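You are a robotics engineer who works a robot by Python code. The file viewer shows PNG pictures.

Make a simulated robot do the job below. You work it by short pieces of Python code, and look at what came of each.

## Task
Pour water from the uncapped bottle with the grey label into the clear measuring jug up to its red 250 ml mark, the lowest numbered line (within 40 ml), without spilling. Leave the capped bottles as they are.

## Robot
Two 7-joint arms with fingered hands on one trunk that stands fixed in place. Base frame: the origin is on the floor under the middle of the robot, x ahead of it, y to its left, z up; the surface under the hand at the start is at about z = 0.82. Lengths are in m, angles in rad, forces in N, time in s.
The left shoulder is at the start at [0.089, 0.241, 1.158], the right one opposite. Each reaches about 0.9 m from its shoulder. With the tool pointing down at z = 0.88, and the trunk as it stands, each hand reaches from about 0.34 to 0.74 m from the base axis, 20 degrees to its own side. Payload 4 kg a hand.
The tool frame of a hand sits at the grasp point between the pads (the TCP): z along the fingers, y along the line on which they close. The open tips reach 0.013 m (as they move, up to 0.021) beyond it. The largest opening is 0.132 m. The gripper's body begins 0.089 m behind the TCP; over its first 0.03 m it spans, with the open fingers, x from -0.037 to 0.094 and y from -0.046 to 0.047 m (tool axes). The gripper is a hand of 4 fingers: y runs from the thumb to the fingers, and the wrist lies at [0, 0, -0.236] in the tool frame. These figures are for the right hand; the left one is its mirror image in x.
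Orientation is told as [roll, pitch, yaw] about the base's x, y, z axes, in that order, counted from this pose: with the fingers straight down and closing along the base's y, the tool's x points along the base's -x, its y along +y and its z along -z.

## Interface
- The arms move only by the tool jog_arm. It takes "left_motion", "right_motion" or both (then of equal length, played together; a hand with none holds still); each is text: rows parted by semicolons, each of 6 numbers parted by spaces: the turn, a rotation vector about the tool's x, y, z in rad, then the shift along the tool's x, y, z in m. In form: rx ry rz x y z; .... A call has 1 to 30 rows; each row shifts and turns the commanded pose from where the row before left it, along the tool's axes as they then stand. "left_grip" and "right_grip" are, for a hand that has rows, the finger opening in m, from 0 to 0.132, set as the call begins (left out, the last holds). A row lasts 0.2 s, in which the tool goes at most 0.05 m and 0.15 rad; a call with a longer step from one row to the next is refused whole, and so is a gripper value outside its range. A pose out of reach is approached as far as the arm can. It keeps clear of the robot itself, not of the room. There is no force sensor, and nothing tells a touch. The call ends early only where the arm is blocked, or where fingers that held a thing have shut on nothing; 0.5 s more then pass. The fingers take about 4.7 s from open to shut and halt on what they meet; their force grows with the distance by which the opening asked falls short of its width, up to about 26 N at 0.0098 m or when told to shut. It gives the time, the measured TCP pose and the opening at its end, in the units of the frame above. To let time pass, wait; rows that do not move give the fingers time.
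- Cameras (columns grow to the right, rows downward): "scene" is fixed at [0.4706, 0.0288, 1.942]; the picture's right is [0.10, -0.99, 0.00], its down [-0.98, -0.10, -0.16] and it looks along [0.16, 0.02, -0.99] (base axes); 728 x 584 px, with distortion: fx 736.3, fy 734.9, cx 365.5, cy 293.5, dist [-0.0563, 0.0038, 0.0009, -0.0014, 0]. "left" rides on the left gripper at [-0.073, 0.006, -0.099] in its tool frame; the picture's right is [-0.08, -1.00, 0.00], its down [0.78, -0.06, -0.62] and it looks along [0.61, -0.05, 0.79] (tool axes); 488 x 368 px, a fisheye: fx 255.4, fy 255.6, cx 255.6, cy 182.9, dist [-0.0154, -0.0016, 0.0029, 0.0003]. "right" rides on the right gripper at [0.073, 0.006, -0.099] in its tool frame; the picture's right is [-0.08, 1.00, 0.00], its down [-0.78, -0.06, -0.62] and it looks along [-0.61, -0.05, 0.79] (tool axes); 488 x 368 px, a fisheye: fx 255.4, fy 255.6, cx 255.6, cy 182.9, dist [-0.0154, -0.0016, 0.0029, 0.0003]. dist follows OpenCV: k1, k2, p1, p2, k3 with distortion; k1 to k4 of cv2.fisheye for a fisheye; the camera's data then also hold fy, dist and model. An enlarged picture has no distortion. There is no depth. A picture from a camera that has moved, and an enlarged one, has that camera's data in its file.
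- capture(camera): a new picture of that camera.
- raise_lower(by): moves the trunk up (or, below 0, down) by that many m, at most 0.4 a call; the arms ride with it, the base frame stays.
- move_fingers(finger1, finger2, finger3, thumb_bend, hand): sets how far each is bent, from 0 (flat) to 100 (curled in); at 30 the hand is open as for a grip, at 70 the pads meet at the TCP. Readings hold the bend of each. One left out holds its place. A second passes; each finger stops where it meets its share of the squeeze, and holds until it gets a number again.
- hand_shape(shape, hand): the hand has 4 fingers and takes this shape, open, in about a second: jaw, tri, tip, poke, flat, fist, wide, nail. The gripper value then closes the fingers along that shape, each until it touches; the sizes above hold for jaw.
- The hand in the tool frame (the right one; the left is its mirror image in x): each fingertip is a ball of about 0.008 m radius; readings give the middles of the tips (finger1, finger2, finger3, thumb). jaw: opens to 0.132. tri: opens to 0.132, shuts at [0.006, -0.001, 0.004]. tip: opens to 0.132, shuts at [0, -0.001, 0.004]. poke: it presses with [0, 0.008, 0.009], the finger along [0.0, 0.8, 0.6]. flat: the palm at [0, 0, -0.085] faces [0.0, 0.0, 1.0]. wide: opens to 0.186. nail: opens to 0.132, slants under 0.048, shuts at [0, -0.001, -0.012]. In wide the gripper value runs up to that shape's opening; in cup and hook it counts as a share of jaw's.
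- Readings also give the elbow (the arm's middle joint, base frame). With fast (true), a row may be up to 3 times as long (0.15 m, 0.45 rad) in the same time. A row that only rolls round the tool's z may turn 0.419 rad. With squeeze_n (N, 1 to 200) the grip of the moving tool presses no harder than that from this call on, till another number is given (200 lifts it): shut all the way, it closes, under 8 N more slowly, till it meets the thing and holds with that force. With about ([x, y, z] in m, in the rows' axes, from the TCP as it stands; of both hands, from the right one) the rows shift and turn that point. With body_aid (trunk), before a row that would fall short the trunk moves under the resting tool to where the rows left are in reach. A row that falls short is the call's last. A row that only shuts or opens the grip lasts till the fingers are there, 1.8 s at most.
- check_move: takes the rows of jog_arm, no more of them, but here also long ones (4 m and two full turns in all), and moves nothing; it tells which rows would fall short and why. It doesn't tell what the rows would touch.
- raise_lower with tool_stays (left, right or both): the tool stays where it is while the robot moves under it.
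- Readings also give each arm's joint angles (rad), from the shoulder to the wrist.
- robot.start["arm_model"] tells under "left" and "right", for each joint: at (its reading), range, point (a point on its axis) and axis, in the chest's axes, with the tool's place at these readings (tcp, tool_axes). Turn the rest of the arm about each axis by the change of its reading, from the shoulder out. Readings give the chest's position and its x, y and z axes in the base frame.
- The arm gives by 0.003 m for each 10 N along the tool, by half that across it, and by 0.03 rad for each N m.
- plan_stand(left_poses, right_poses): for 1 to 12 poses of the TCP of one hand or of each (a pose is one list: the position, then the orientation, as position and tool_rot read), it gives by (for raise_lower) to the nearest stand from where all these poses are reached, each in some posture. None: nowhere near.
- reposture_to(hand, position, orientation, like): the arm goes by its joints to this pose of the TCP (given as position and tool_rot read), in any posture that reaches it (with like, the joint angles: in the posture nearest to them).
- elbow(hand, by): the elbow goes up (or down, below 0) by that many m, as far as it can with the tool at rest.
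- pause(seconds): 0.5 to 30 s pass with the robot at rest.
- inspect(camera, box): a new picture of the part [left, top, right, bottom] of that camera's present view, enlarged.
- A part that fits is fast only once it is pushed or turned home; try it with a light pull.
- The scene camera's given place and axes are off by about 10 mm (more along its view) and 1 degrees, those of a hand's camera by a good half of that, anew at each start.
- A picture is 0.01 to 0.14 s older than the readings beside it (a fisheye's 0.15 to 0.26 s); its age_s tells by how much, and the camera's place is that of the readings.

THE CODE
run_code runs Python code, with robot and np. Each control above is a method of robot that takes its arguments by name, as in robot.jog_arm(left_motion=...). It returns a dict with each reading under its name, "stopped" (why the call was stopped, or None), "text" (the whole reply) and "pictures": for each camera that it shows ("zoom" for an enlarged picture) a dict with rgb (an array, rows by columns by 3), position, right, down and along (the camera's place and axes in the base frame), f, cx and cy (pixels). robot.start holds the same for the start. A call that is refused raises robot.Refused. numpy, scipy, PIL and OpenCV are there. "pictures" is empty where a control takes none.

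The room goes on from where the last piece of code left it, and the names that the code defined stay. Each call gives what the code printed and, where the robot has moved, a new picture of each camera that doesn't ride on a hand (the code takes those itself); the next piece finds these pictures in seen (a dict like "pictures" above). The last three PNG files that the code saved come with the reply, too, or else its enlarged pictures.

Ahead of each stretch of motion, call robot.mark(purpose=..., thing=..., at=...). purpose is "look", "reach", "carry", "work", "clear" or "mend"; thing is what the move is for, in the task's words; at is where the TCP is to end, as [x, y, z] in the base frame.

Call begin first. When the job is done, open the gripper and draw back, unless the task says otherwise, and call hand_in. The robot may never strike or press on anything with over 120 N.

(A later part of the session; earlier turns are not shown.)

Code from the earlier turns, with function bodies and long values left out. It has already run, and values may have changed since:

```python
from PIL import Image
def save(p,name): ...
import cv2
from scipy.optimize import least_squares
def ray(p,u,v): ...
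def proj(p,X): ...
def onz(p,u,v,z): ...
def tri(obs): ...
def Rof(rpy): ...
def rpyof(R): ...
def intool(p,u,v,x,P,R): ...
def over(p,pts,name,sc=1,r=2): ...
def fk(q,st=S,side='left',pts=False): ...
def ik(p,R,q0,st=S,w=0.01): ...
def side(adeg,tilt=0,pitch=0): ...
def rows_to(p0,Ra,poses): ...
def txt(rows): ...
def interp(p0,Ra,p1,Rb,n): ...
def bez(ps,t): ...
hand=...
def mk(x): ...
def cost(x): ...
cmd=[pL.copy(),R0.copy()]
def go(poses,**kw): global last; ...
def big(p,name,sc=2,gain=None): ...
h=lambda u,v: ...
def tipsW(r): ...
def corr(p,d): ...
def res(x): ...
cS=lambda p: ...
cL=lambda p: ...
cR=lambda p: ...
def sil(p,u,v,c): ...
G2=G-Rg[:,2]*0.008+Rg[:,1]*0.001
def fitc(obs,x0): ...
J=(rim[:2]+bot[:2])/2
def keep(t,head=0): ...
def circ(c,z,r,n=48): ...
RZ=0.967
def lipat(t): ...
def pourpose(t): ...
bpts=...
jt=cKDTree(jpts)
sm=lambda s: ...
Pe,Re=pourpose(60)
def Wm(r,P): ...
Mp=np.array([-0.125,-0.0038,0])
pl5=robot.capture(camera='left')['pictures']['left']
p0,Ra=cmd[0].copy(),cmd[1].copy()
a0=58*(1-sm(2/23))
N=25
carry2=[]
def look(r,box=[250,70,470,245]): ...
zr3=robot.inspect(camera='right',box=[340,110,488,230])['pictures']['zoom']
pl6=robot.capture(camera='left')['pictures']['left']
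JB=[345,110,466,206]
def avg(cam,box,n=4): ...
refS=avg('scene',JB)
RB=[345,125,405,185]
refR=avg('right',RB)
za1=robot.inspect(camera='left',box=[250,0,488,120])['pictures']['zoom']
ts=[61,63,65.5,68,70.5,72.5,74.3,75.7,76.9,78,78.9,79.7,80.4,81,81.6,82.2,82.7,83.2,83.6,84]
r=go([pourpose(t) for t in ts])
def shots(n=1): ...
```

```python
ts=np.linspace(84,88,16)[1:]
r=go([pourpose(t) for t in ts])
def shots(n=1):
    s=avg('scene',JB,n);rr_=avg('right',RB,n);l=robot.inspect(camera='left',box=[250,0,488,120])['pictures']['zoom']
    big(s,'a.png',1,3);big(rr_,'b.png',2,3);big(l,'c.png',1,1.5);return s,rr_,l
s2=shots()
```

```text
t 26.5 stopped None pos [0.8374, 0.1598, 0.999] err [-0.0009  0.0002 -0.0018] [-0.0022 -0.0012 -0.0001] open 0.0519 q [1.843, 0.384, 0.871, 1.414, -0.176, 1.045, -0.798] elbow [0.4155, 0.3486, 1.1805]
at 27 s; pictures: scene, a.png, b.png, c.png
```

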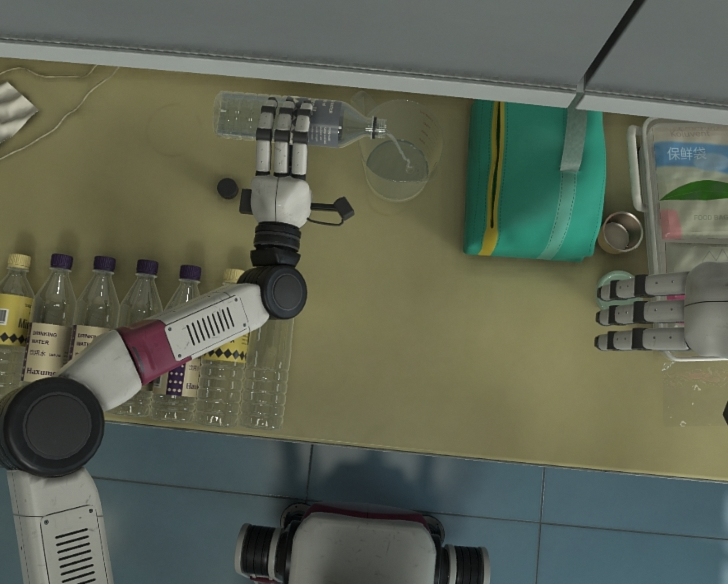

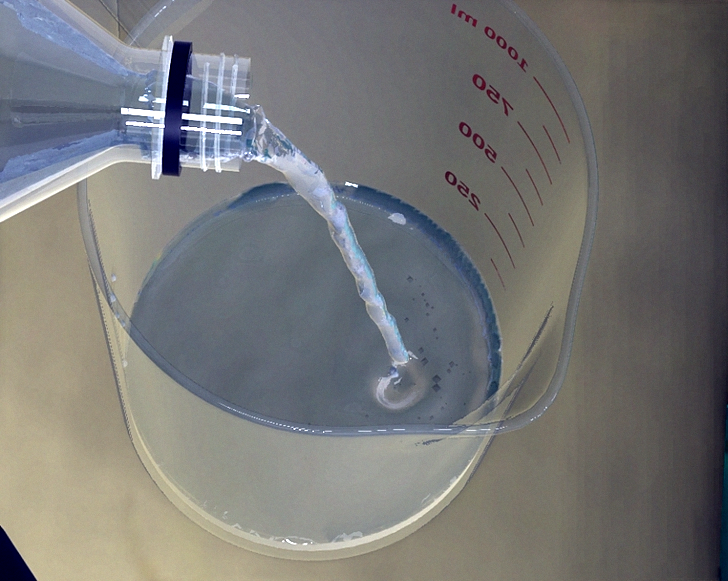

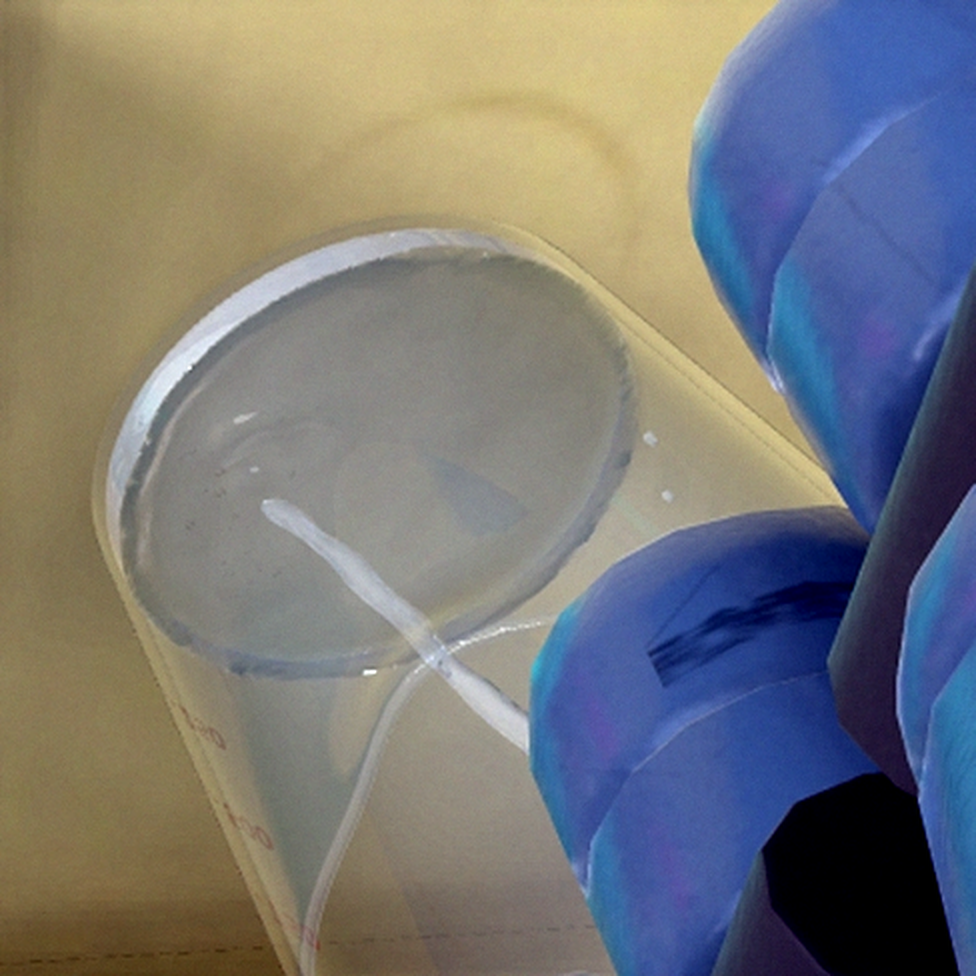

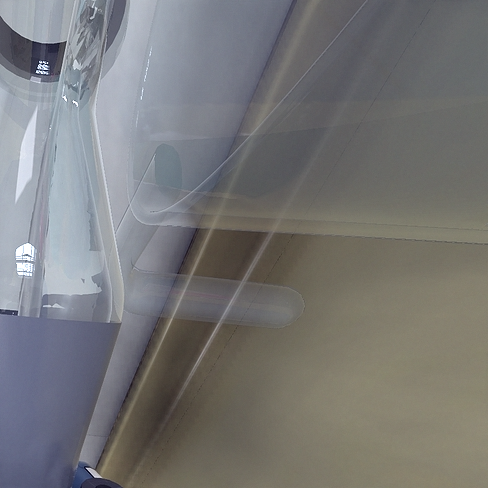

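```python
s3a=avg('scene',JB,1)
ts=np.linspace(88,90,11)[1:]
r=go([pourpose(t) for t in ts])
s3=avg('scene',JB,1);l3=robot.inspect(camera='left',box=[250,0,488,120])['pictures']['zoom']
big(s3a,'a.png',1,3);big(s3,'b.png',1,3);big(l3,'c.png',1,1.5)
```

```text
t 32.0 stopped None pos [0.8372, 0.1589, 1.0023] err [-0.0011 -0.0003 -0.0015] [ 0.0048 -0.0022 -0.003 ] open 0.0516 q [1.857, 0.38, 0.859, 1.421, -0.161, 1.045, -0.827] elbow [0.4129, 0.3485, 1.1821]
at 32 s; pictures: scene, a.png, b.png, c.png
```

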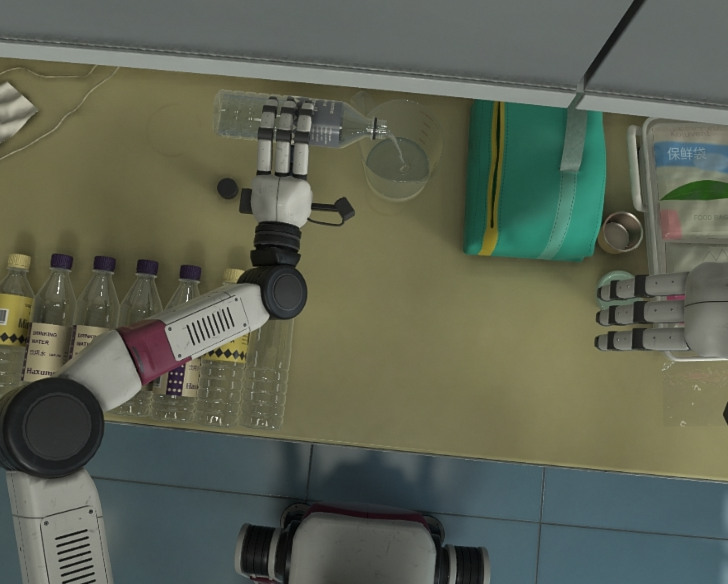

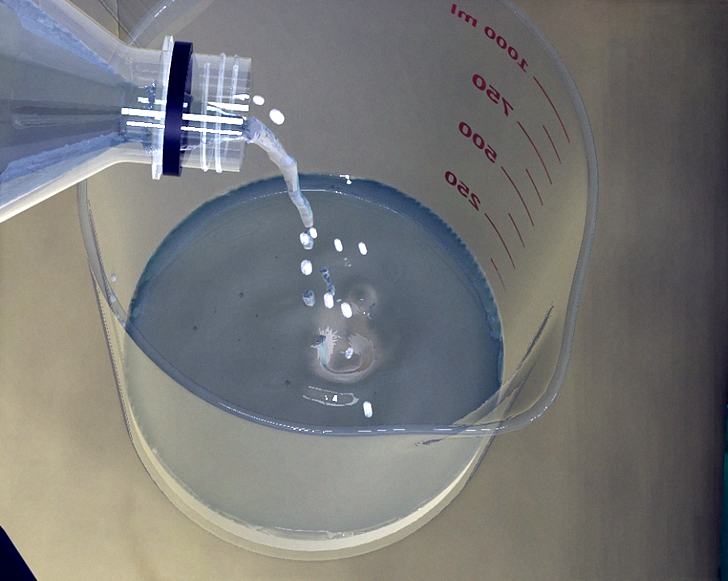

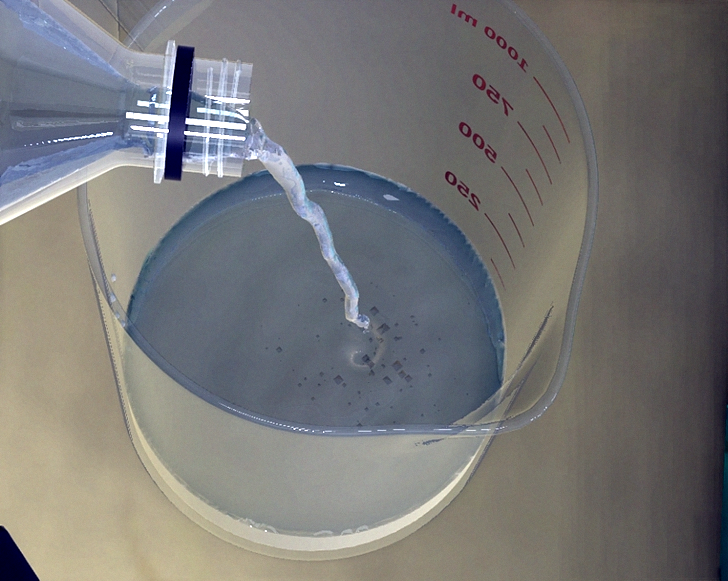

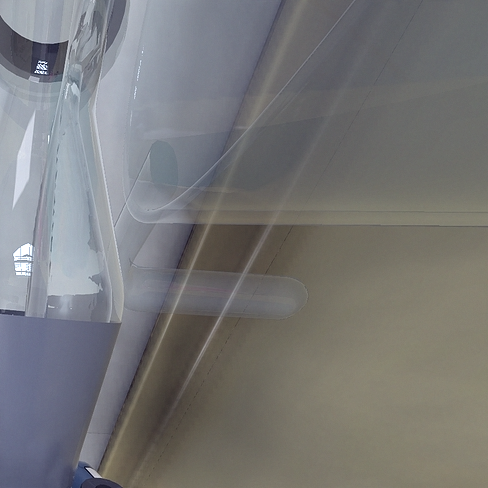

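```python
from scipy.ndimage import map_coordinates,gaussian_filter
pS=cS(refS)
# marks heights from the scene view, on the fitted outer wall
rout=lambda z:0.0505+(z-.82)*(0.0600-.0505)/(RZ-.82)
def edgepts(p):
    im=p['rgbf'];f=gaussian_filter(im[...,2]/im[...,0],1.0);out=[]
    for a in np.radians(np.arange(-178,8,4)):
        rs=np.arange(150,250,.5);u=315+rs*np.cos(a);v=350+rs*np.sin(a)
        g=np.gradient(map_coordinates(f,[v,u],order=1));i=np.argmin(g);out.append((u[i],v[i]))
    return np.array(out)
def fitlevel(p):
    E=edgepts(p);RS=[ray(pS,*e) for e in E];O=RS[0][0];Dd=np.array([d for o,d in RS])
    def f(x):
        P=O+Dd*((x[0]-O[2])/Dd[:,2])[:,None];return np.linalg.norm(P[:,:2]-[Jc[0],Jc[1]+x[2]],axis=1)-x[1]
    s=least_squares(f,[.84,.05,0],loss='cauchy',f_scale=.0002);return s.x,np.median(np.abs(s.fun))
# inner floor circle of the empty jug
fl=[(315,197),(380,211),(440,251),(480,312),(494,380),(250,209),(190,243),(146,300),(128,365),(320,549),(230,527),(410,527)]
P=np.array([onz(pS,*e,.8245) for e in fl]);s=least_squares(lambda x:np.linalg.norm(P[:,:2]-x[:2],axis=1)-x[2],[.84,.01,.05]);Jc=s.x[:2];print(s.x,np.abs(s.fun).max())
s4=avg('scene',JB,1)
for p in(s2[0],s3a,s3,s4):
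    x,e=fitlevel(p);r0=s.x[2];print(x,e,'ml',np.pi*(x[0]-.8245)*(r0*r0+r0*x[1]+x[1]**2)/3*1e6)
big(s4,'a.png',1,3)
rr4=avg('right',RB,1);big(rr4,'b.png',2,3)
```

```text
[0.839  0.009  0.0479] 0.0009750903776126613
[ 0.8386  0.0479 -0.0005] 0.0005377215835269192 ml 101.4456718899331
[0.8414 0.0492 0.0002] 0.00029163633245971043 ml 124.80791042677247
[0.8479 0.0486 0.0003] 0.00016290117688465972 ml 171.694196678633
[0.8497 0.0494 0.0007] 0.00018429787796785113 ml 187.3220440296834
at 36 s; pictures: a.png, b.png
```

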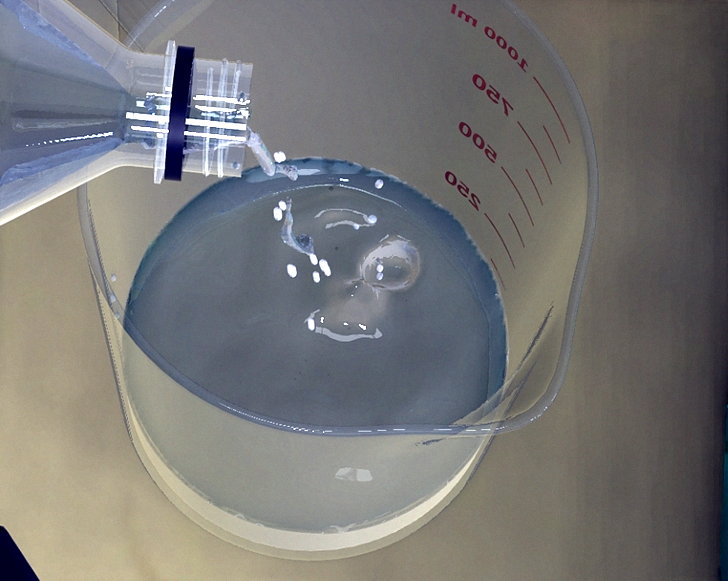

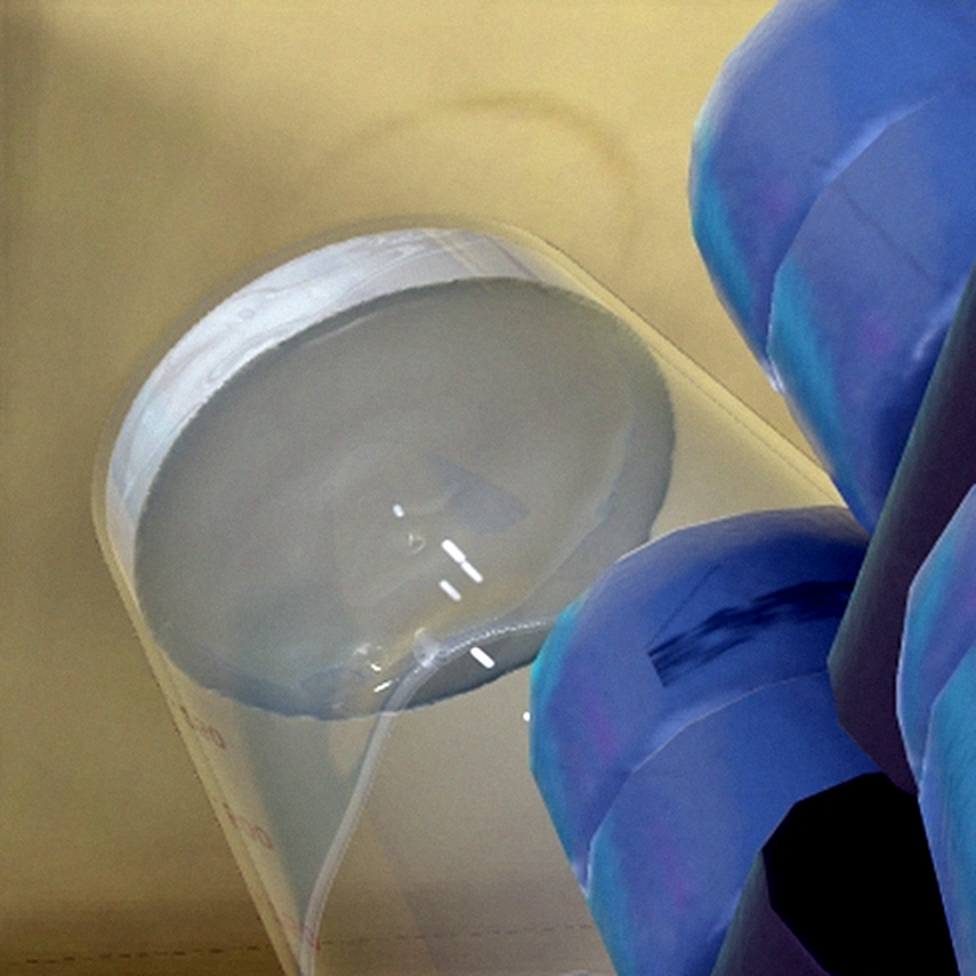

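```python
pRr=cR(refR)
def centre(p,es,z):
    P=np.array([onz(p,*e,z) for e in es]);s=least_squares(lambda x:np.linalg.norm(P[:,:2]-x[:2],axis=1)-x[2],[.84,.01,.05]);return s.x,np.abs(s.fun).max()
def height(p,es,c):
    def f(x): return [np.linalg.norm(onz(p,*e,x[0])[:2]-c)-x[1] for e in es]
    s=least_squares(f,[.84,.05]);return s.x,np.abs(s.fun).max()
def ml(z): r1=.0479+(z-.8245)*.0667;return np.pi*(z-.8245)*(.0479**2+.0479*r1+r1**2)/3*1e6
flR=[h(*e) for e in[(420,228),(300,254),(200,318),(130,402),(108,490),(150,592),(220,640),(300,652),(400,633),(520,553),(590,470),(616,380),(590,297),(520,245)]]
cRr,e=centre(pRr,flR,.8245);print(cRr,e)
sR=[h(*e) for e in[(490,277),(400,290),(300,331),(200,411),(145,495),(134,570),(160,650),(240,705),(340,719),(450,698),(655,525),(675,430),(650,343),(580,290)]]
x,e=height(pRr,sR,cRr[:2]);print('right',x,e,ml(x[0]))
sS=[(315,158),(400,179),(470,236),(507,330),(230,179),(160,238),(127,320),(320,533),(230,511),(410,511),(160,455)]
x,e=height(pS,sS,Jc);print('scene',x,e,ml(x[0]))
s5=avg('scene',JB,1);rr5=avg('right',RB,1)
def overlay(p,pc,c,name,sc):
    im=np.clip((p['rgbf']-p['rgbf'].mean((0,1)))*3+120,0,255).astype(np.uint8)
    im=np.array(Image.fromarray(im).resize((im.shape[1]*sc,im.shape[0]*sc),Image.LANCZOS))
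    for z,col in((.8245,(255,255,0)),(.8576,(0,255,0))):
        for u,v in proj(pc,circ(c,z,.0479+(z-.8245)*.0667,60)): cv2.circle(im,(int(round((u+.5)*sc-.5)),int(round((v+.5)*sc-.5))),1,col,-1)
    Image.fromarray(im).save(name)
print(ml(.8576))
overlay(s5,pS,Jc,'a.png',1);overlay(rr5,pRr,cRr[:2],'b.png',2)
```

```text
[0.8428 0.014  0.0487] 0.0014218254103577563
right [0.8477 0.0503] 0.000749756644165947 172.80483907791503
scene [0.8474 0.0497] 0.0006352443681828385 170.14218685494004
249.7539376406464
at 39 s; pictures: a.png, b.png
```

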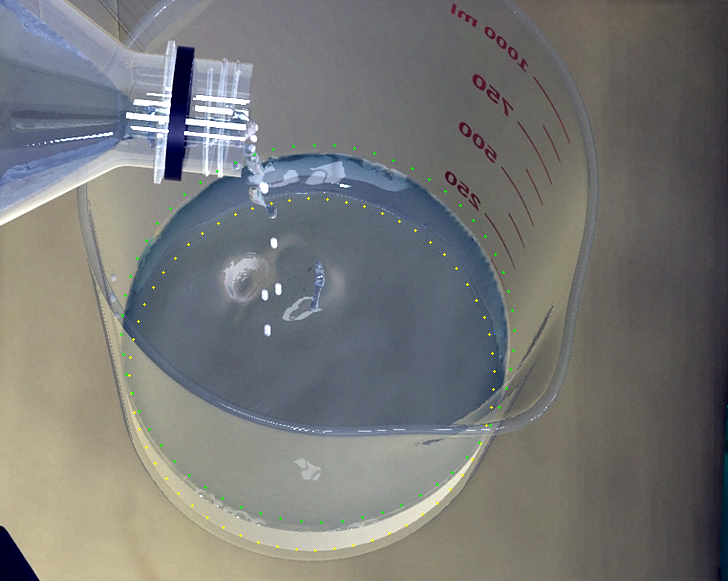

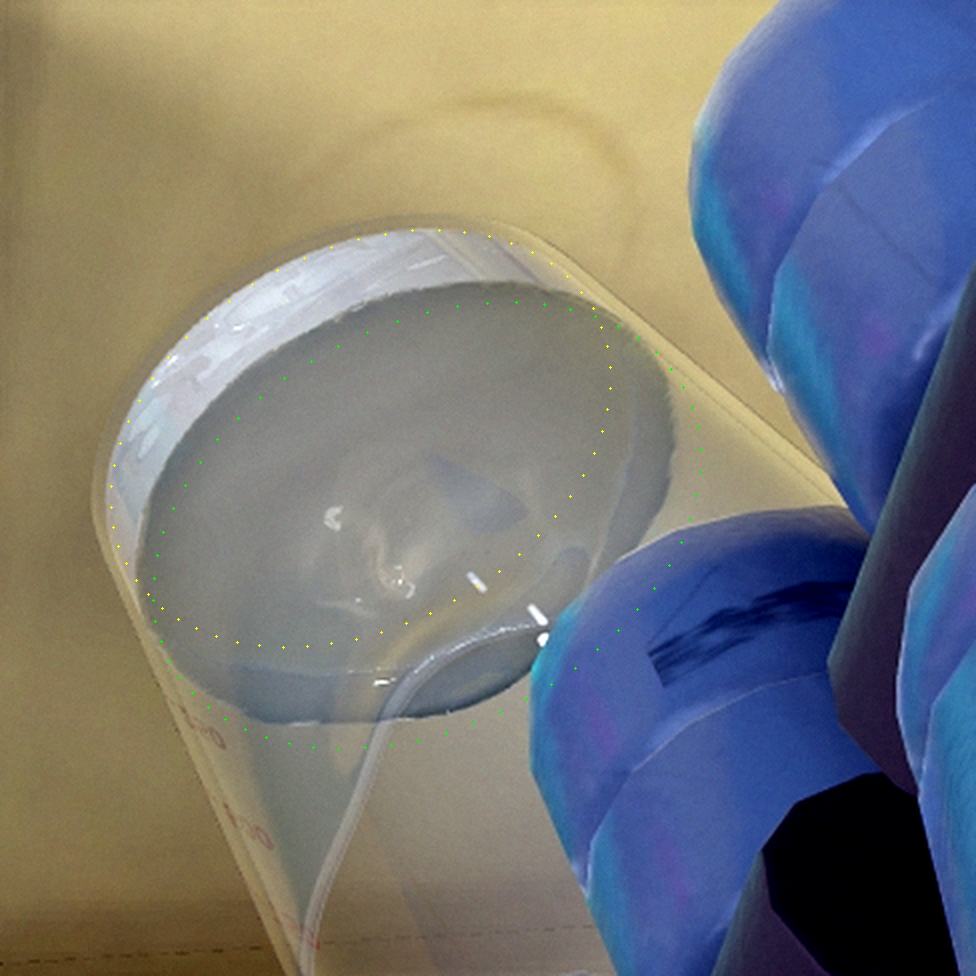

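```python
ts=list(np.linspace(90,93,11)[1:])+[93]*5
r=go([pourpose(t) for t in ts])
s6=avg('scene',JB,1);rr6=avg('right',RB,1)
overlay(s6,pS,Jc,'a.png',1);overlay(rr6,pRr,cRr[:2],'b.png',2)
```

```text
t 44.7 stopped None pos [0.8383, 0.1578, 1.0107] err [ 0.     -0.0004  0.001 ] [ 0.0037 -0.0012  0.0026] open 0.0516 q [1.883, 0.372, 0.838, 1.429, -0.14, 1.044, -0.876] elbow [0.4145, 0.3463, 1.1926]
at 45 s; pictures: scene, a.png, b.png
```

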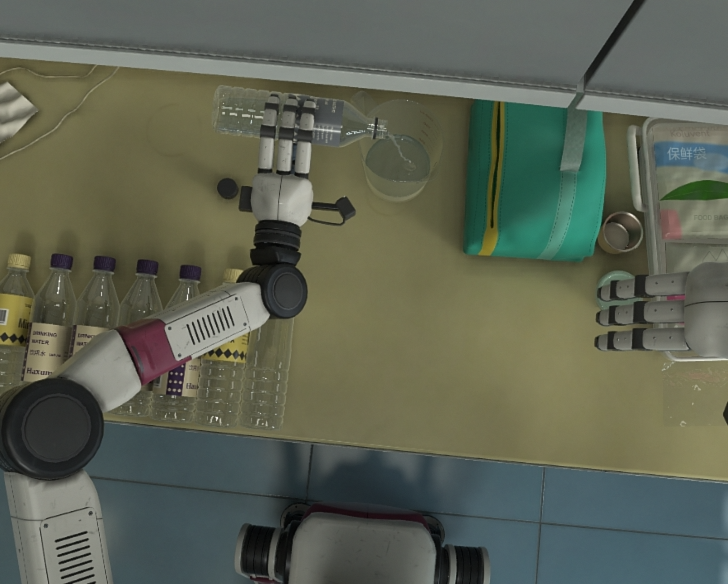

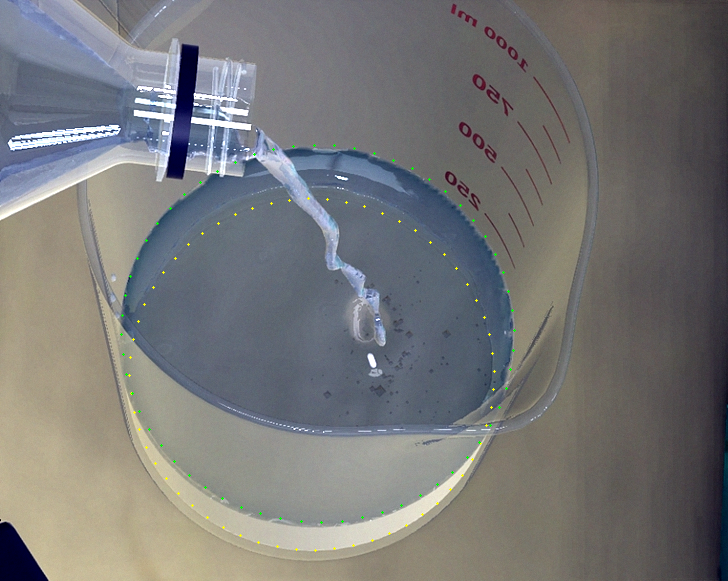

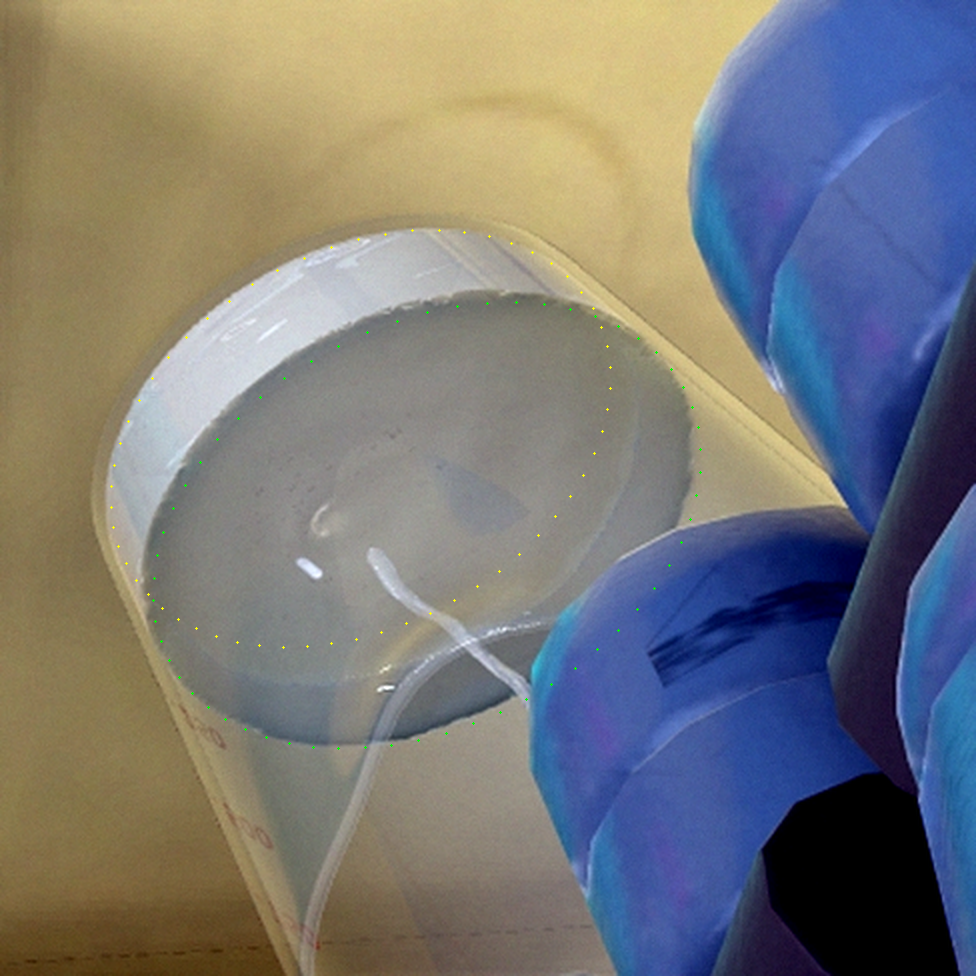

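```python
robot.mark(purpose='work',thing='end the pour into the measuring jug',at=pourpose(72)[0].tolist())
r=go([pourpose(t) for t in(92,90,87,84,81,78,75,73,72)])
s7=avg('scene',JB,2);rr7=avg('right',RB,2)
overlay(s7,pS,Jc,'a.png',1);overlay(rr7,pRr,cRr[:2],'b.png',2)
```

```text
t 47.3 stopped None pos [0.8365, 0.1595, 0.978] err [-0.0018 -0.0006 -0.0011] [-0.0008 -0.0011  0.0042] open 0.0516 q [1.747, 0.408, 0.963, 1.384, -0.244, 1.045, -0.571] elbow [0.4139, 0.3552, 1.1482]
at 47 s; pictures: scene, a.png, b.png
```

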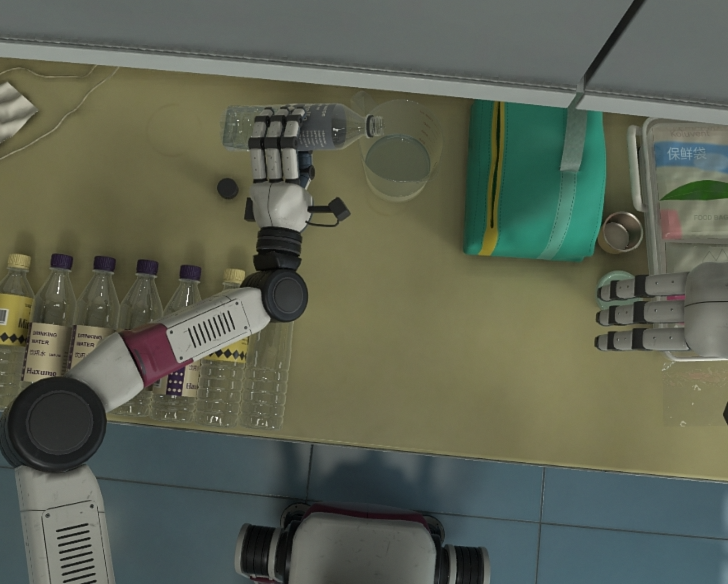

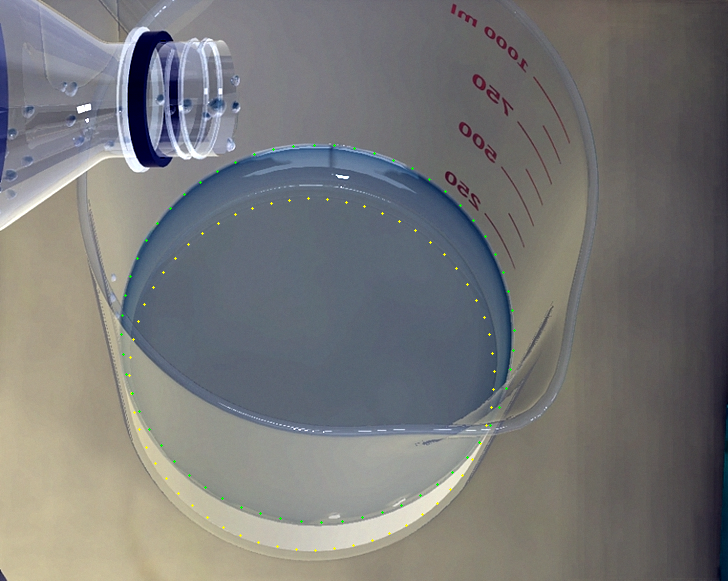

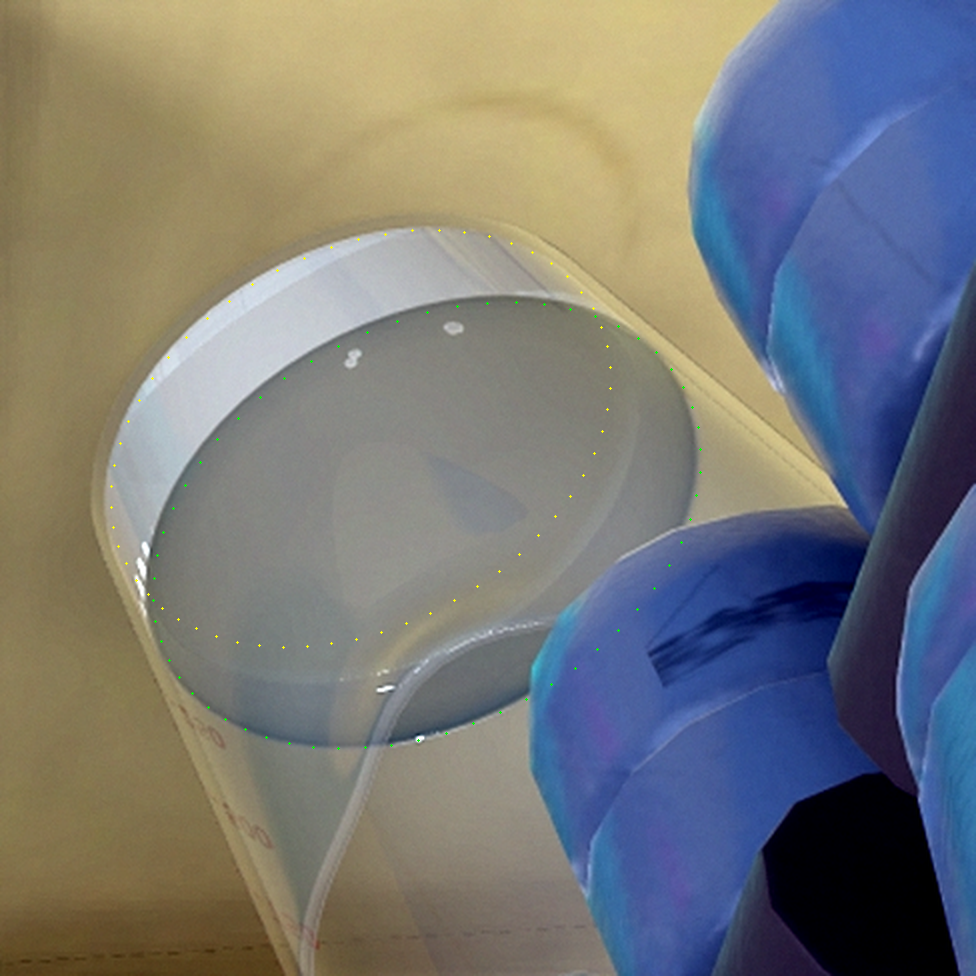

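```python
sR=[h(*e) for e in[(510,295),(400,311),(300,358),(200,449),(160,517),(147,590),(170,664),(240,729),(340,748),(450,730),(520,699),(690,510),(697,450),(670,368),(590,308)]]
x,e=height(pRr,sR,cRr[:2]);print('right',x,e,ml(x[0]))
sS=[(318,144),(400,162),(470,215),(514,335),(230,165),(160,222),(122,315),(320,524),(230,502),(410,501),(160,444)]
x,e=height(pS,sS,Jc);print('scene',x,e,ml(x[0]))
# marks seen by the right camera
zm=robot.inspect(camera='right',box=[352,150,382,180])['pictures']['zoom'];big(zm,'a.png',2,3)
zt=robot.inspect(camera='scene',box=[300,75,480,240])['pictures']['zoom'];big(zt,'b.png',1,2)
l7=robot.inspect(camera='left',box=[300,0,488,150])['pictures']['zoom']
over(cL(l7),np.vstack([circ(Jc,RZ,.06),circ(Jc,.8576,.0505),circ(Jc,.8245,.0483)]),'c.png',2)
```

```text
right [0.8561 0.0508] 0.0005934209816659958 237.56834678726327
scene [0.8573 0.0502] 0.0003354516690003001 247.06495220957683
at 47 s; pictures: a.png, b.png, c.png
```

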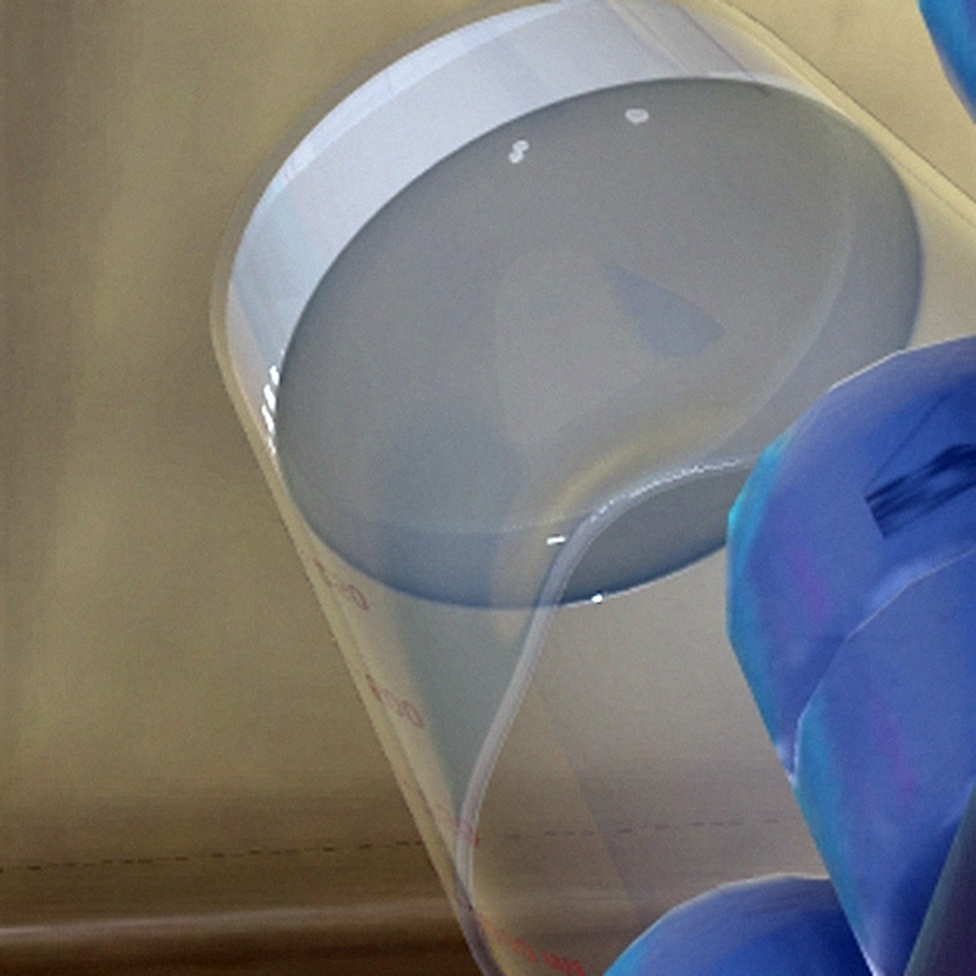

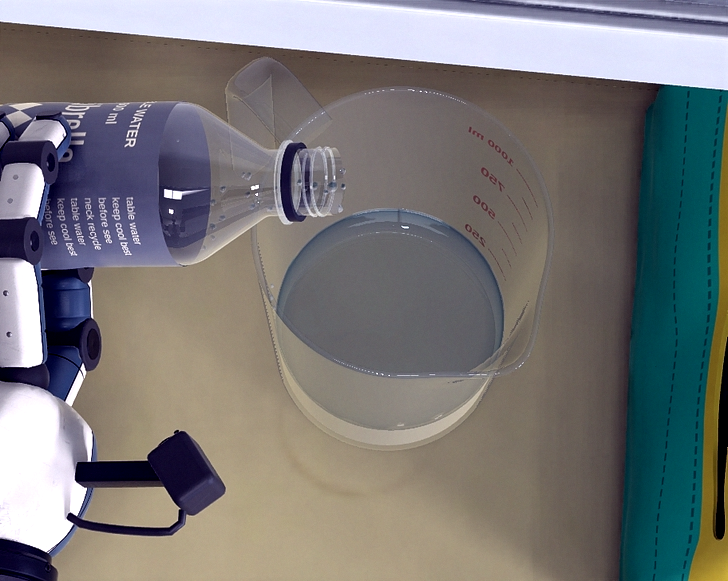

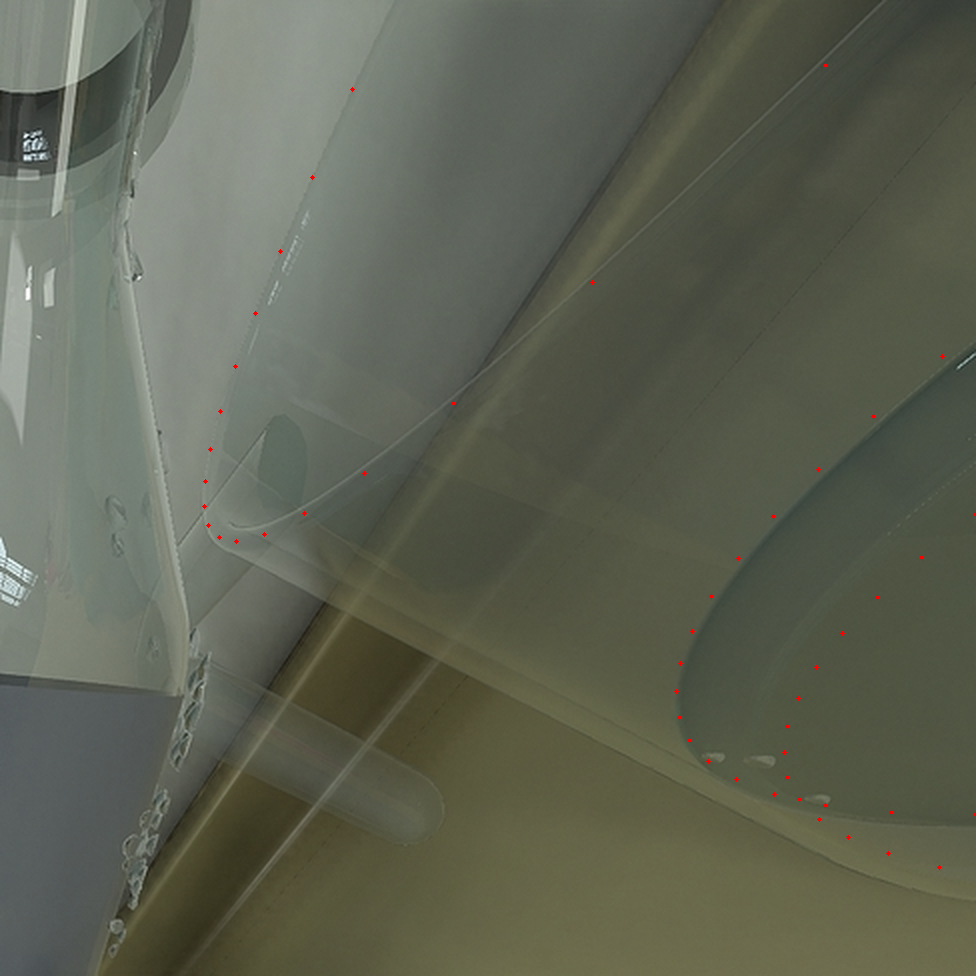

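```python
pl7=robot.capture(camera='left')['pictures']['left']
def edges(p): return cv2.Canny(cv2.GaussianBlur(cv2.resize(cv2.cvtColor(p['rgb'],cv2.COLOR_RGB2GRAY),None,fx=2,fy=2,interpolation=cv2.INTER_CUBIC),(0,0),1.5),12,28)
Image.fromarray(np.dstack([edges(pl5),edges(pl7),edges(pl7)])).save('a.png');big(pl7,'b.png')
G3=G2+[0.014,-0.013,0.0]
N=30;back=[pourpose(t) for t in(71,68.5,65)]
p0=back[-1][0];M=N-3
for k in range(1,M+1):
    s=sm(k/M)
    p=bez([p0,[0.70,0.13,1.04],G3+[0.03,0.0,0.11],G3+[0,0,.012]],s)
    u=np.clip(k/17,0,1);t=65*(1-u)**2*(1+0.95*u)
    back.append((p,side(58*sm((k-2)/(M-3)),t)))
for p,R in back:
    W=p+bpts@R.T;H=p+hand@R.T;print(p,round(jt.query(W)[0].min(),4),round(jt.query(H)[0].min(),3),W[np.argmin(W[:,2])])
rows=rows_to(cmd[0],cmd[1],back);print(np.linalg.norm(rows[:,:3],axis=1),np.linalg.norm(rows[:,3:],axis=1).max())
print(robot.check_move(left_motion=txt(rows))['text'])
```

```text
[0.8383 0.1608 0.9781] 0.0123 0.065 [0.8383 0.2393 0.9142]
[0.8383 0.1626 0.9755] 0.0142 0.067 [0.8383 0.2382 0.9083]
[0.8383 0.1646 0.972 ] 0.0169 0.064 [0.8383 0.236  0.9003]
[0.8366 0.1642 0.9728] 0.0206 0.058 [0.8366 0.2302 0.8961]
[0.8317 0.163  0.9752] 0.0258 0.05 [0.8317 0.2321 0.8932]
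[0.8238 0.1608 0.9788] 0.0319 0.042 [0.8241 0.2228 0.8913]
[0.8129 0.1577 0.9833] 0.0397 0.034 [0.814  0.2119 0.8908]
[0.7992 0.1536 0.9886] 0.0474 0.029 [0.8012 0.1994 0.8917]
[0.7828 0.1484 0.9942] 0.0551 0.028 [0.7856 0.1853 0.8936]
[0.7639 0.1421 0.9998] 0.0624 0.034 [0.7671 0.1699 0.8963]
[0.7428 0.1346 1.005 ] 0.07 0.048 [0.7458 0.1534 0.8995]
[0.7198 0.1261 1.0097] 0.0792 0.071 [0.7219 0.1362 0.9029]
[0.6953 0.1168 1.0134] 0.0903 0.097 [0.6958 0.1187 0.9062]
[0.6699 0.1068 1.0159] 0.1041 0.124 [0.6681 0.1014 0.9089]
[0.6441 0.0964 1.0172] 0.1212 0.153 [0.6395 0.0847 0.9107]
[0.6185 0.0858 1.0169] 0.1408 0.167 [0.6106 0.0691 0.9113]
[0.5935 0.0754 1.0152] 0.1617 0.176 [0.5823 0.0551 0.9105]
[0.5699 0.0655 1.0119] 0.1834 0.186 [0.5554 0.0429 0.9081]
[0.548  0.0563 1.0072] 0.2038 0.196 [0.5308 0.0329 0.904 ]
[0.5282 0.0481 1.0011] 0.2227 0.207 [0.5423 0.0652 0.8981]
[0.5108 0.041  0.994 ] 0.2396 0.217 [0.526  0.0572 0.891 ]
[0.4961 0.0352 0.986 ] 0.2538 0.226 [0.5121 0.0506 0.883 ]
[0.484  0.0306 0.9774] 0.2657 0.234 [0.5007 0.0452 0.8744]
[0.4744 0.0272 0.9687] 0.2753 0.241 [0.4918 0.0411 0.8657]
[0.4671 0.025  0.9603] 0.2827 0.245 [0.485  0.0381 0.8573]
[0.4619 0.0236 0.9525] 0.2879 0.247 [0.4802 0.0361 0.8495]
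[0.4584 0.0228 0.9458] 0.2914 0.249 [0.477  0.035  0.8428]
[0.4562 0.0225 0.9405] 0.2936 0.25 [0.475  0.0344 0.8375]
[0.4551 0.0225 0.9372] 0.2947 0.251 [0.4739 0.0342 0.8342]
[0.4547 0.0225 0.936 ] 0.2951 0.252 [0.4735 0.0342 0.833 ]
[0.0175 0.0436 0.0611 0.0734 0.0791 0.0837 0.0879 0.0916 0.0944 0.0962 0.0969 0.0965 0.0948 0.0921 0.0882 0.0834 0.0778 0.0717 0.0658 0.0609 0.0578 0.0543
 0.0499 0.0447 0.0385 0.0315 0.0236 0.0148 0.0051 0.    ] 0.027864289551011553
every row is in reach
left fingertips at the last pose, as now bent (base frame): [[0.482, 0.034, 0.958], [0.482, 0.034, 0.935], [0.482, 0.034, 0.912], [0.423, -0.002, 0.935]]
at 47 s; pictures: scene, a.png, b.png
```

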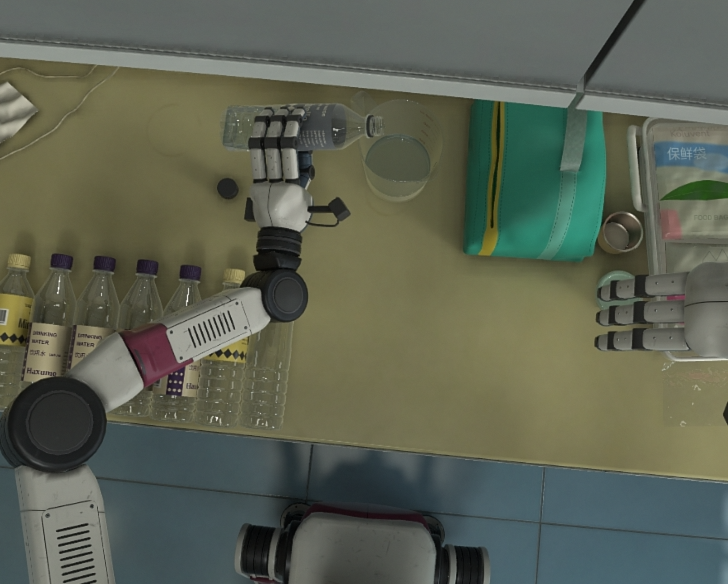

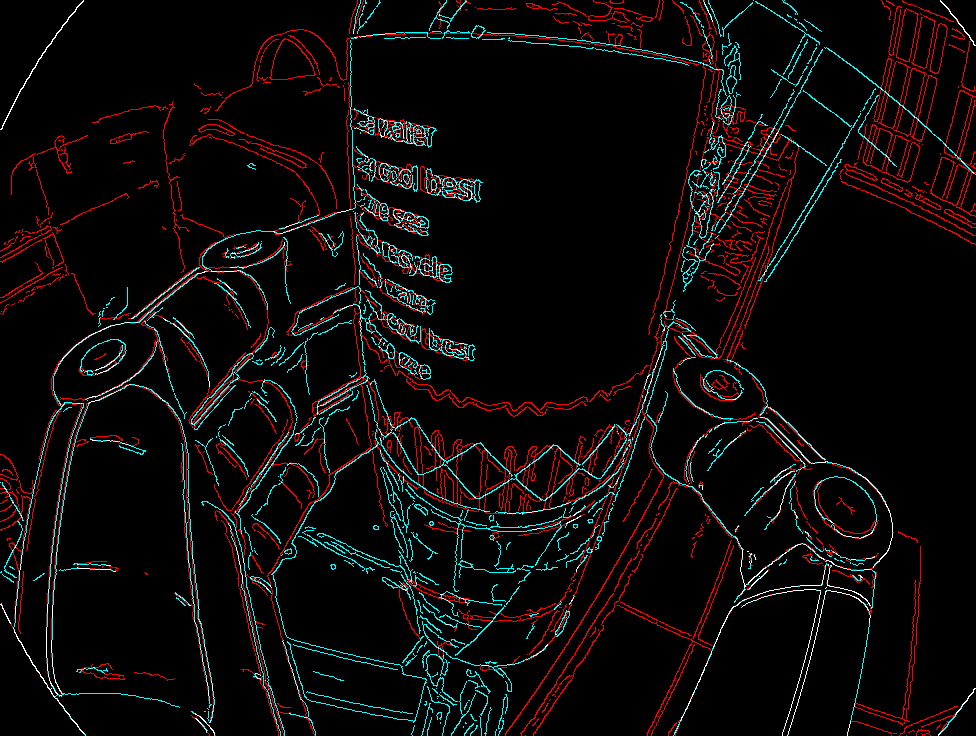

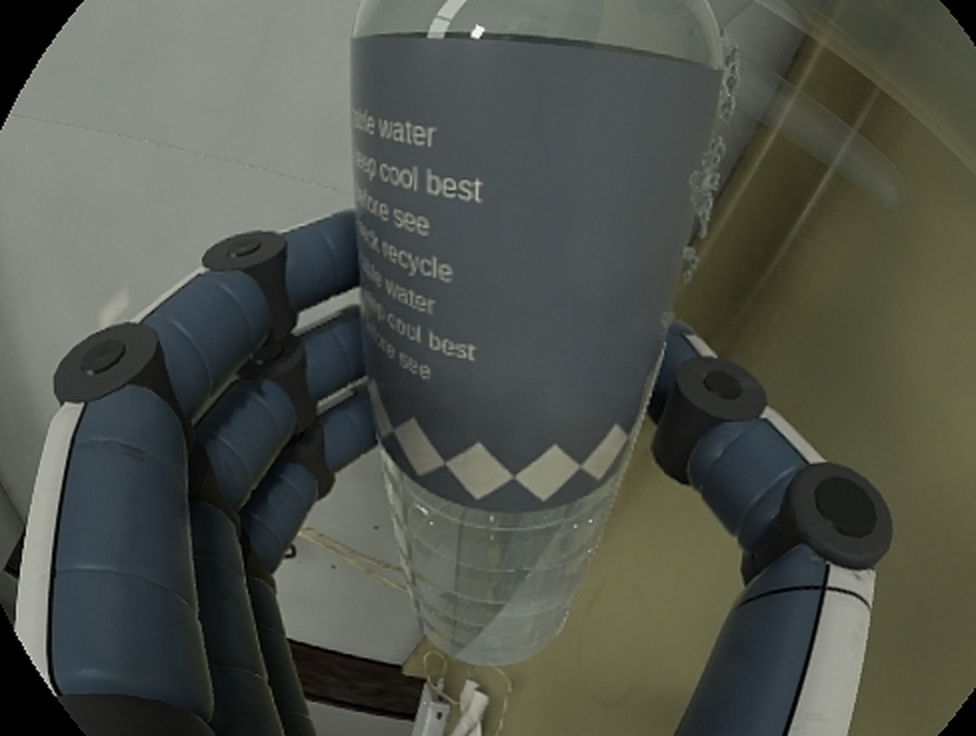

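```python
back=[pourpose(t) for t in(71,68.5,65)]
for k in range(1,M+1):
    s=sm(k/M)
    p=bez([p0,[0.70,0.13,1.04],G3+[0.01,0.0,0.115],G3+[0,0,-.0005]],s)
    u=np.clip(k/17,0,1);t=65*(1-u)**2*(1+0.95*u)
    back.append((p,side(58*sm((k-2)/(M-5)),t)))
robot.mark(purpose='carry',thing='uncapped bottle with the grey label, back to its place',at=G3.tolist())
r=go(back);print(r['left_fingertips'])
pl8=robot.capture(camera='left')['pictures']['left'];big(pl8,'a.png')
zs8=robot.inspect(camera='scene',box=[270,360,420,480])['pictures']['zoom'];over(cS(zs8),np.vstack([tipsW(r),Wm(r,Mp)]),'b.png')
zl8=avg('left',[25,50,105,160],2);big(zl8,'c.png',2,2)
```

```text
t 53.7 stopped None pos [0.4535, 0.0222, 0.9227] err [-0.0012 -0.0003 -0.0008] [-0.0013  0.0009  0.0027] open 0.0516 q [1.29, 0.969, 1.175, 2.267, -1.323, 0.597, 0.695] elbow [0.2816, 0.509, 1.0554]
[[-0.023, 0.0314, 0.0052], [0.0004, 0.031, 0.0052], [0.0233, 0.0305, 0.0053], [0.0003, -0.0387, 0.0034]]
at 54 s; pictures: scene, a.png, b.png, c.png
```

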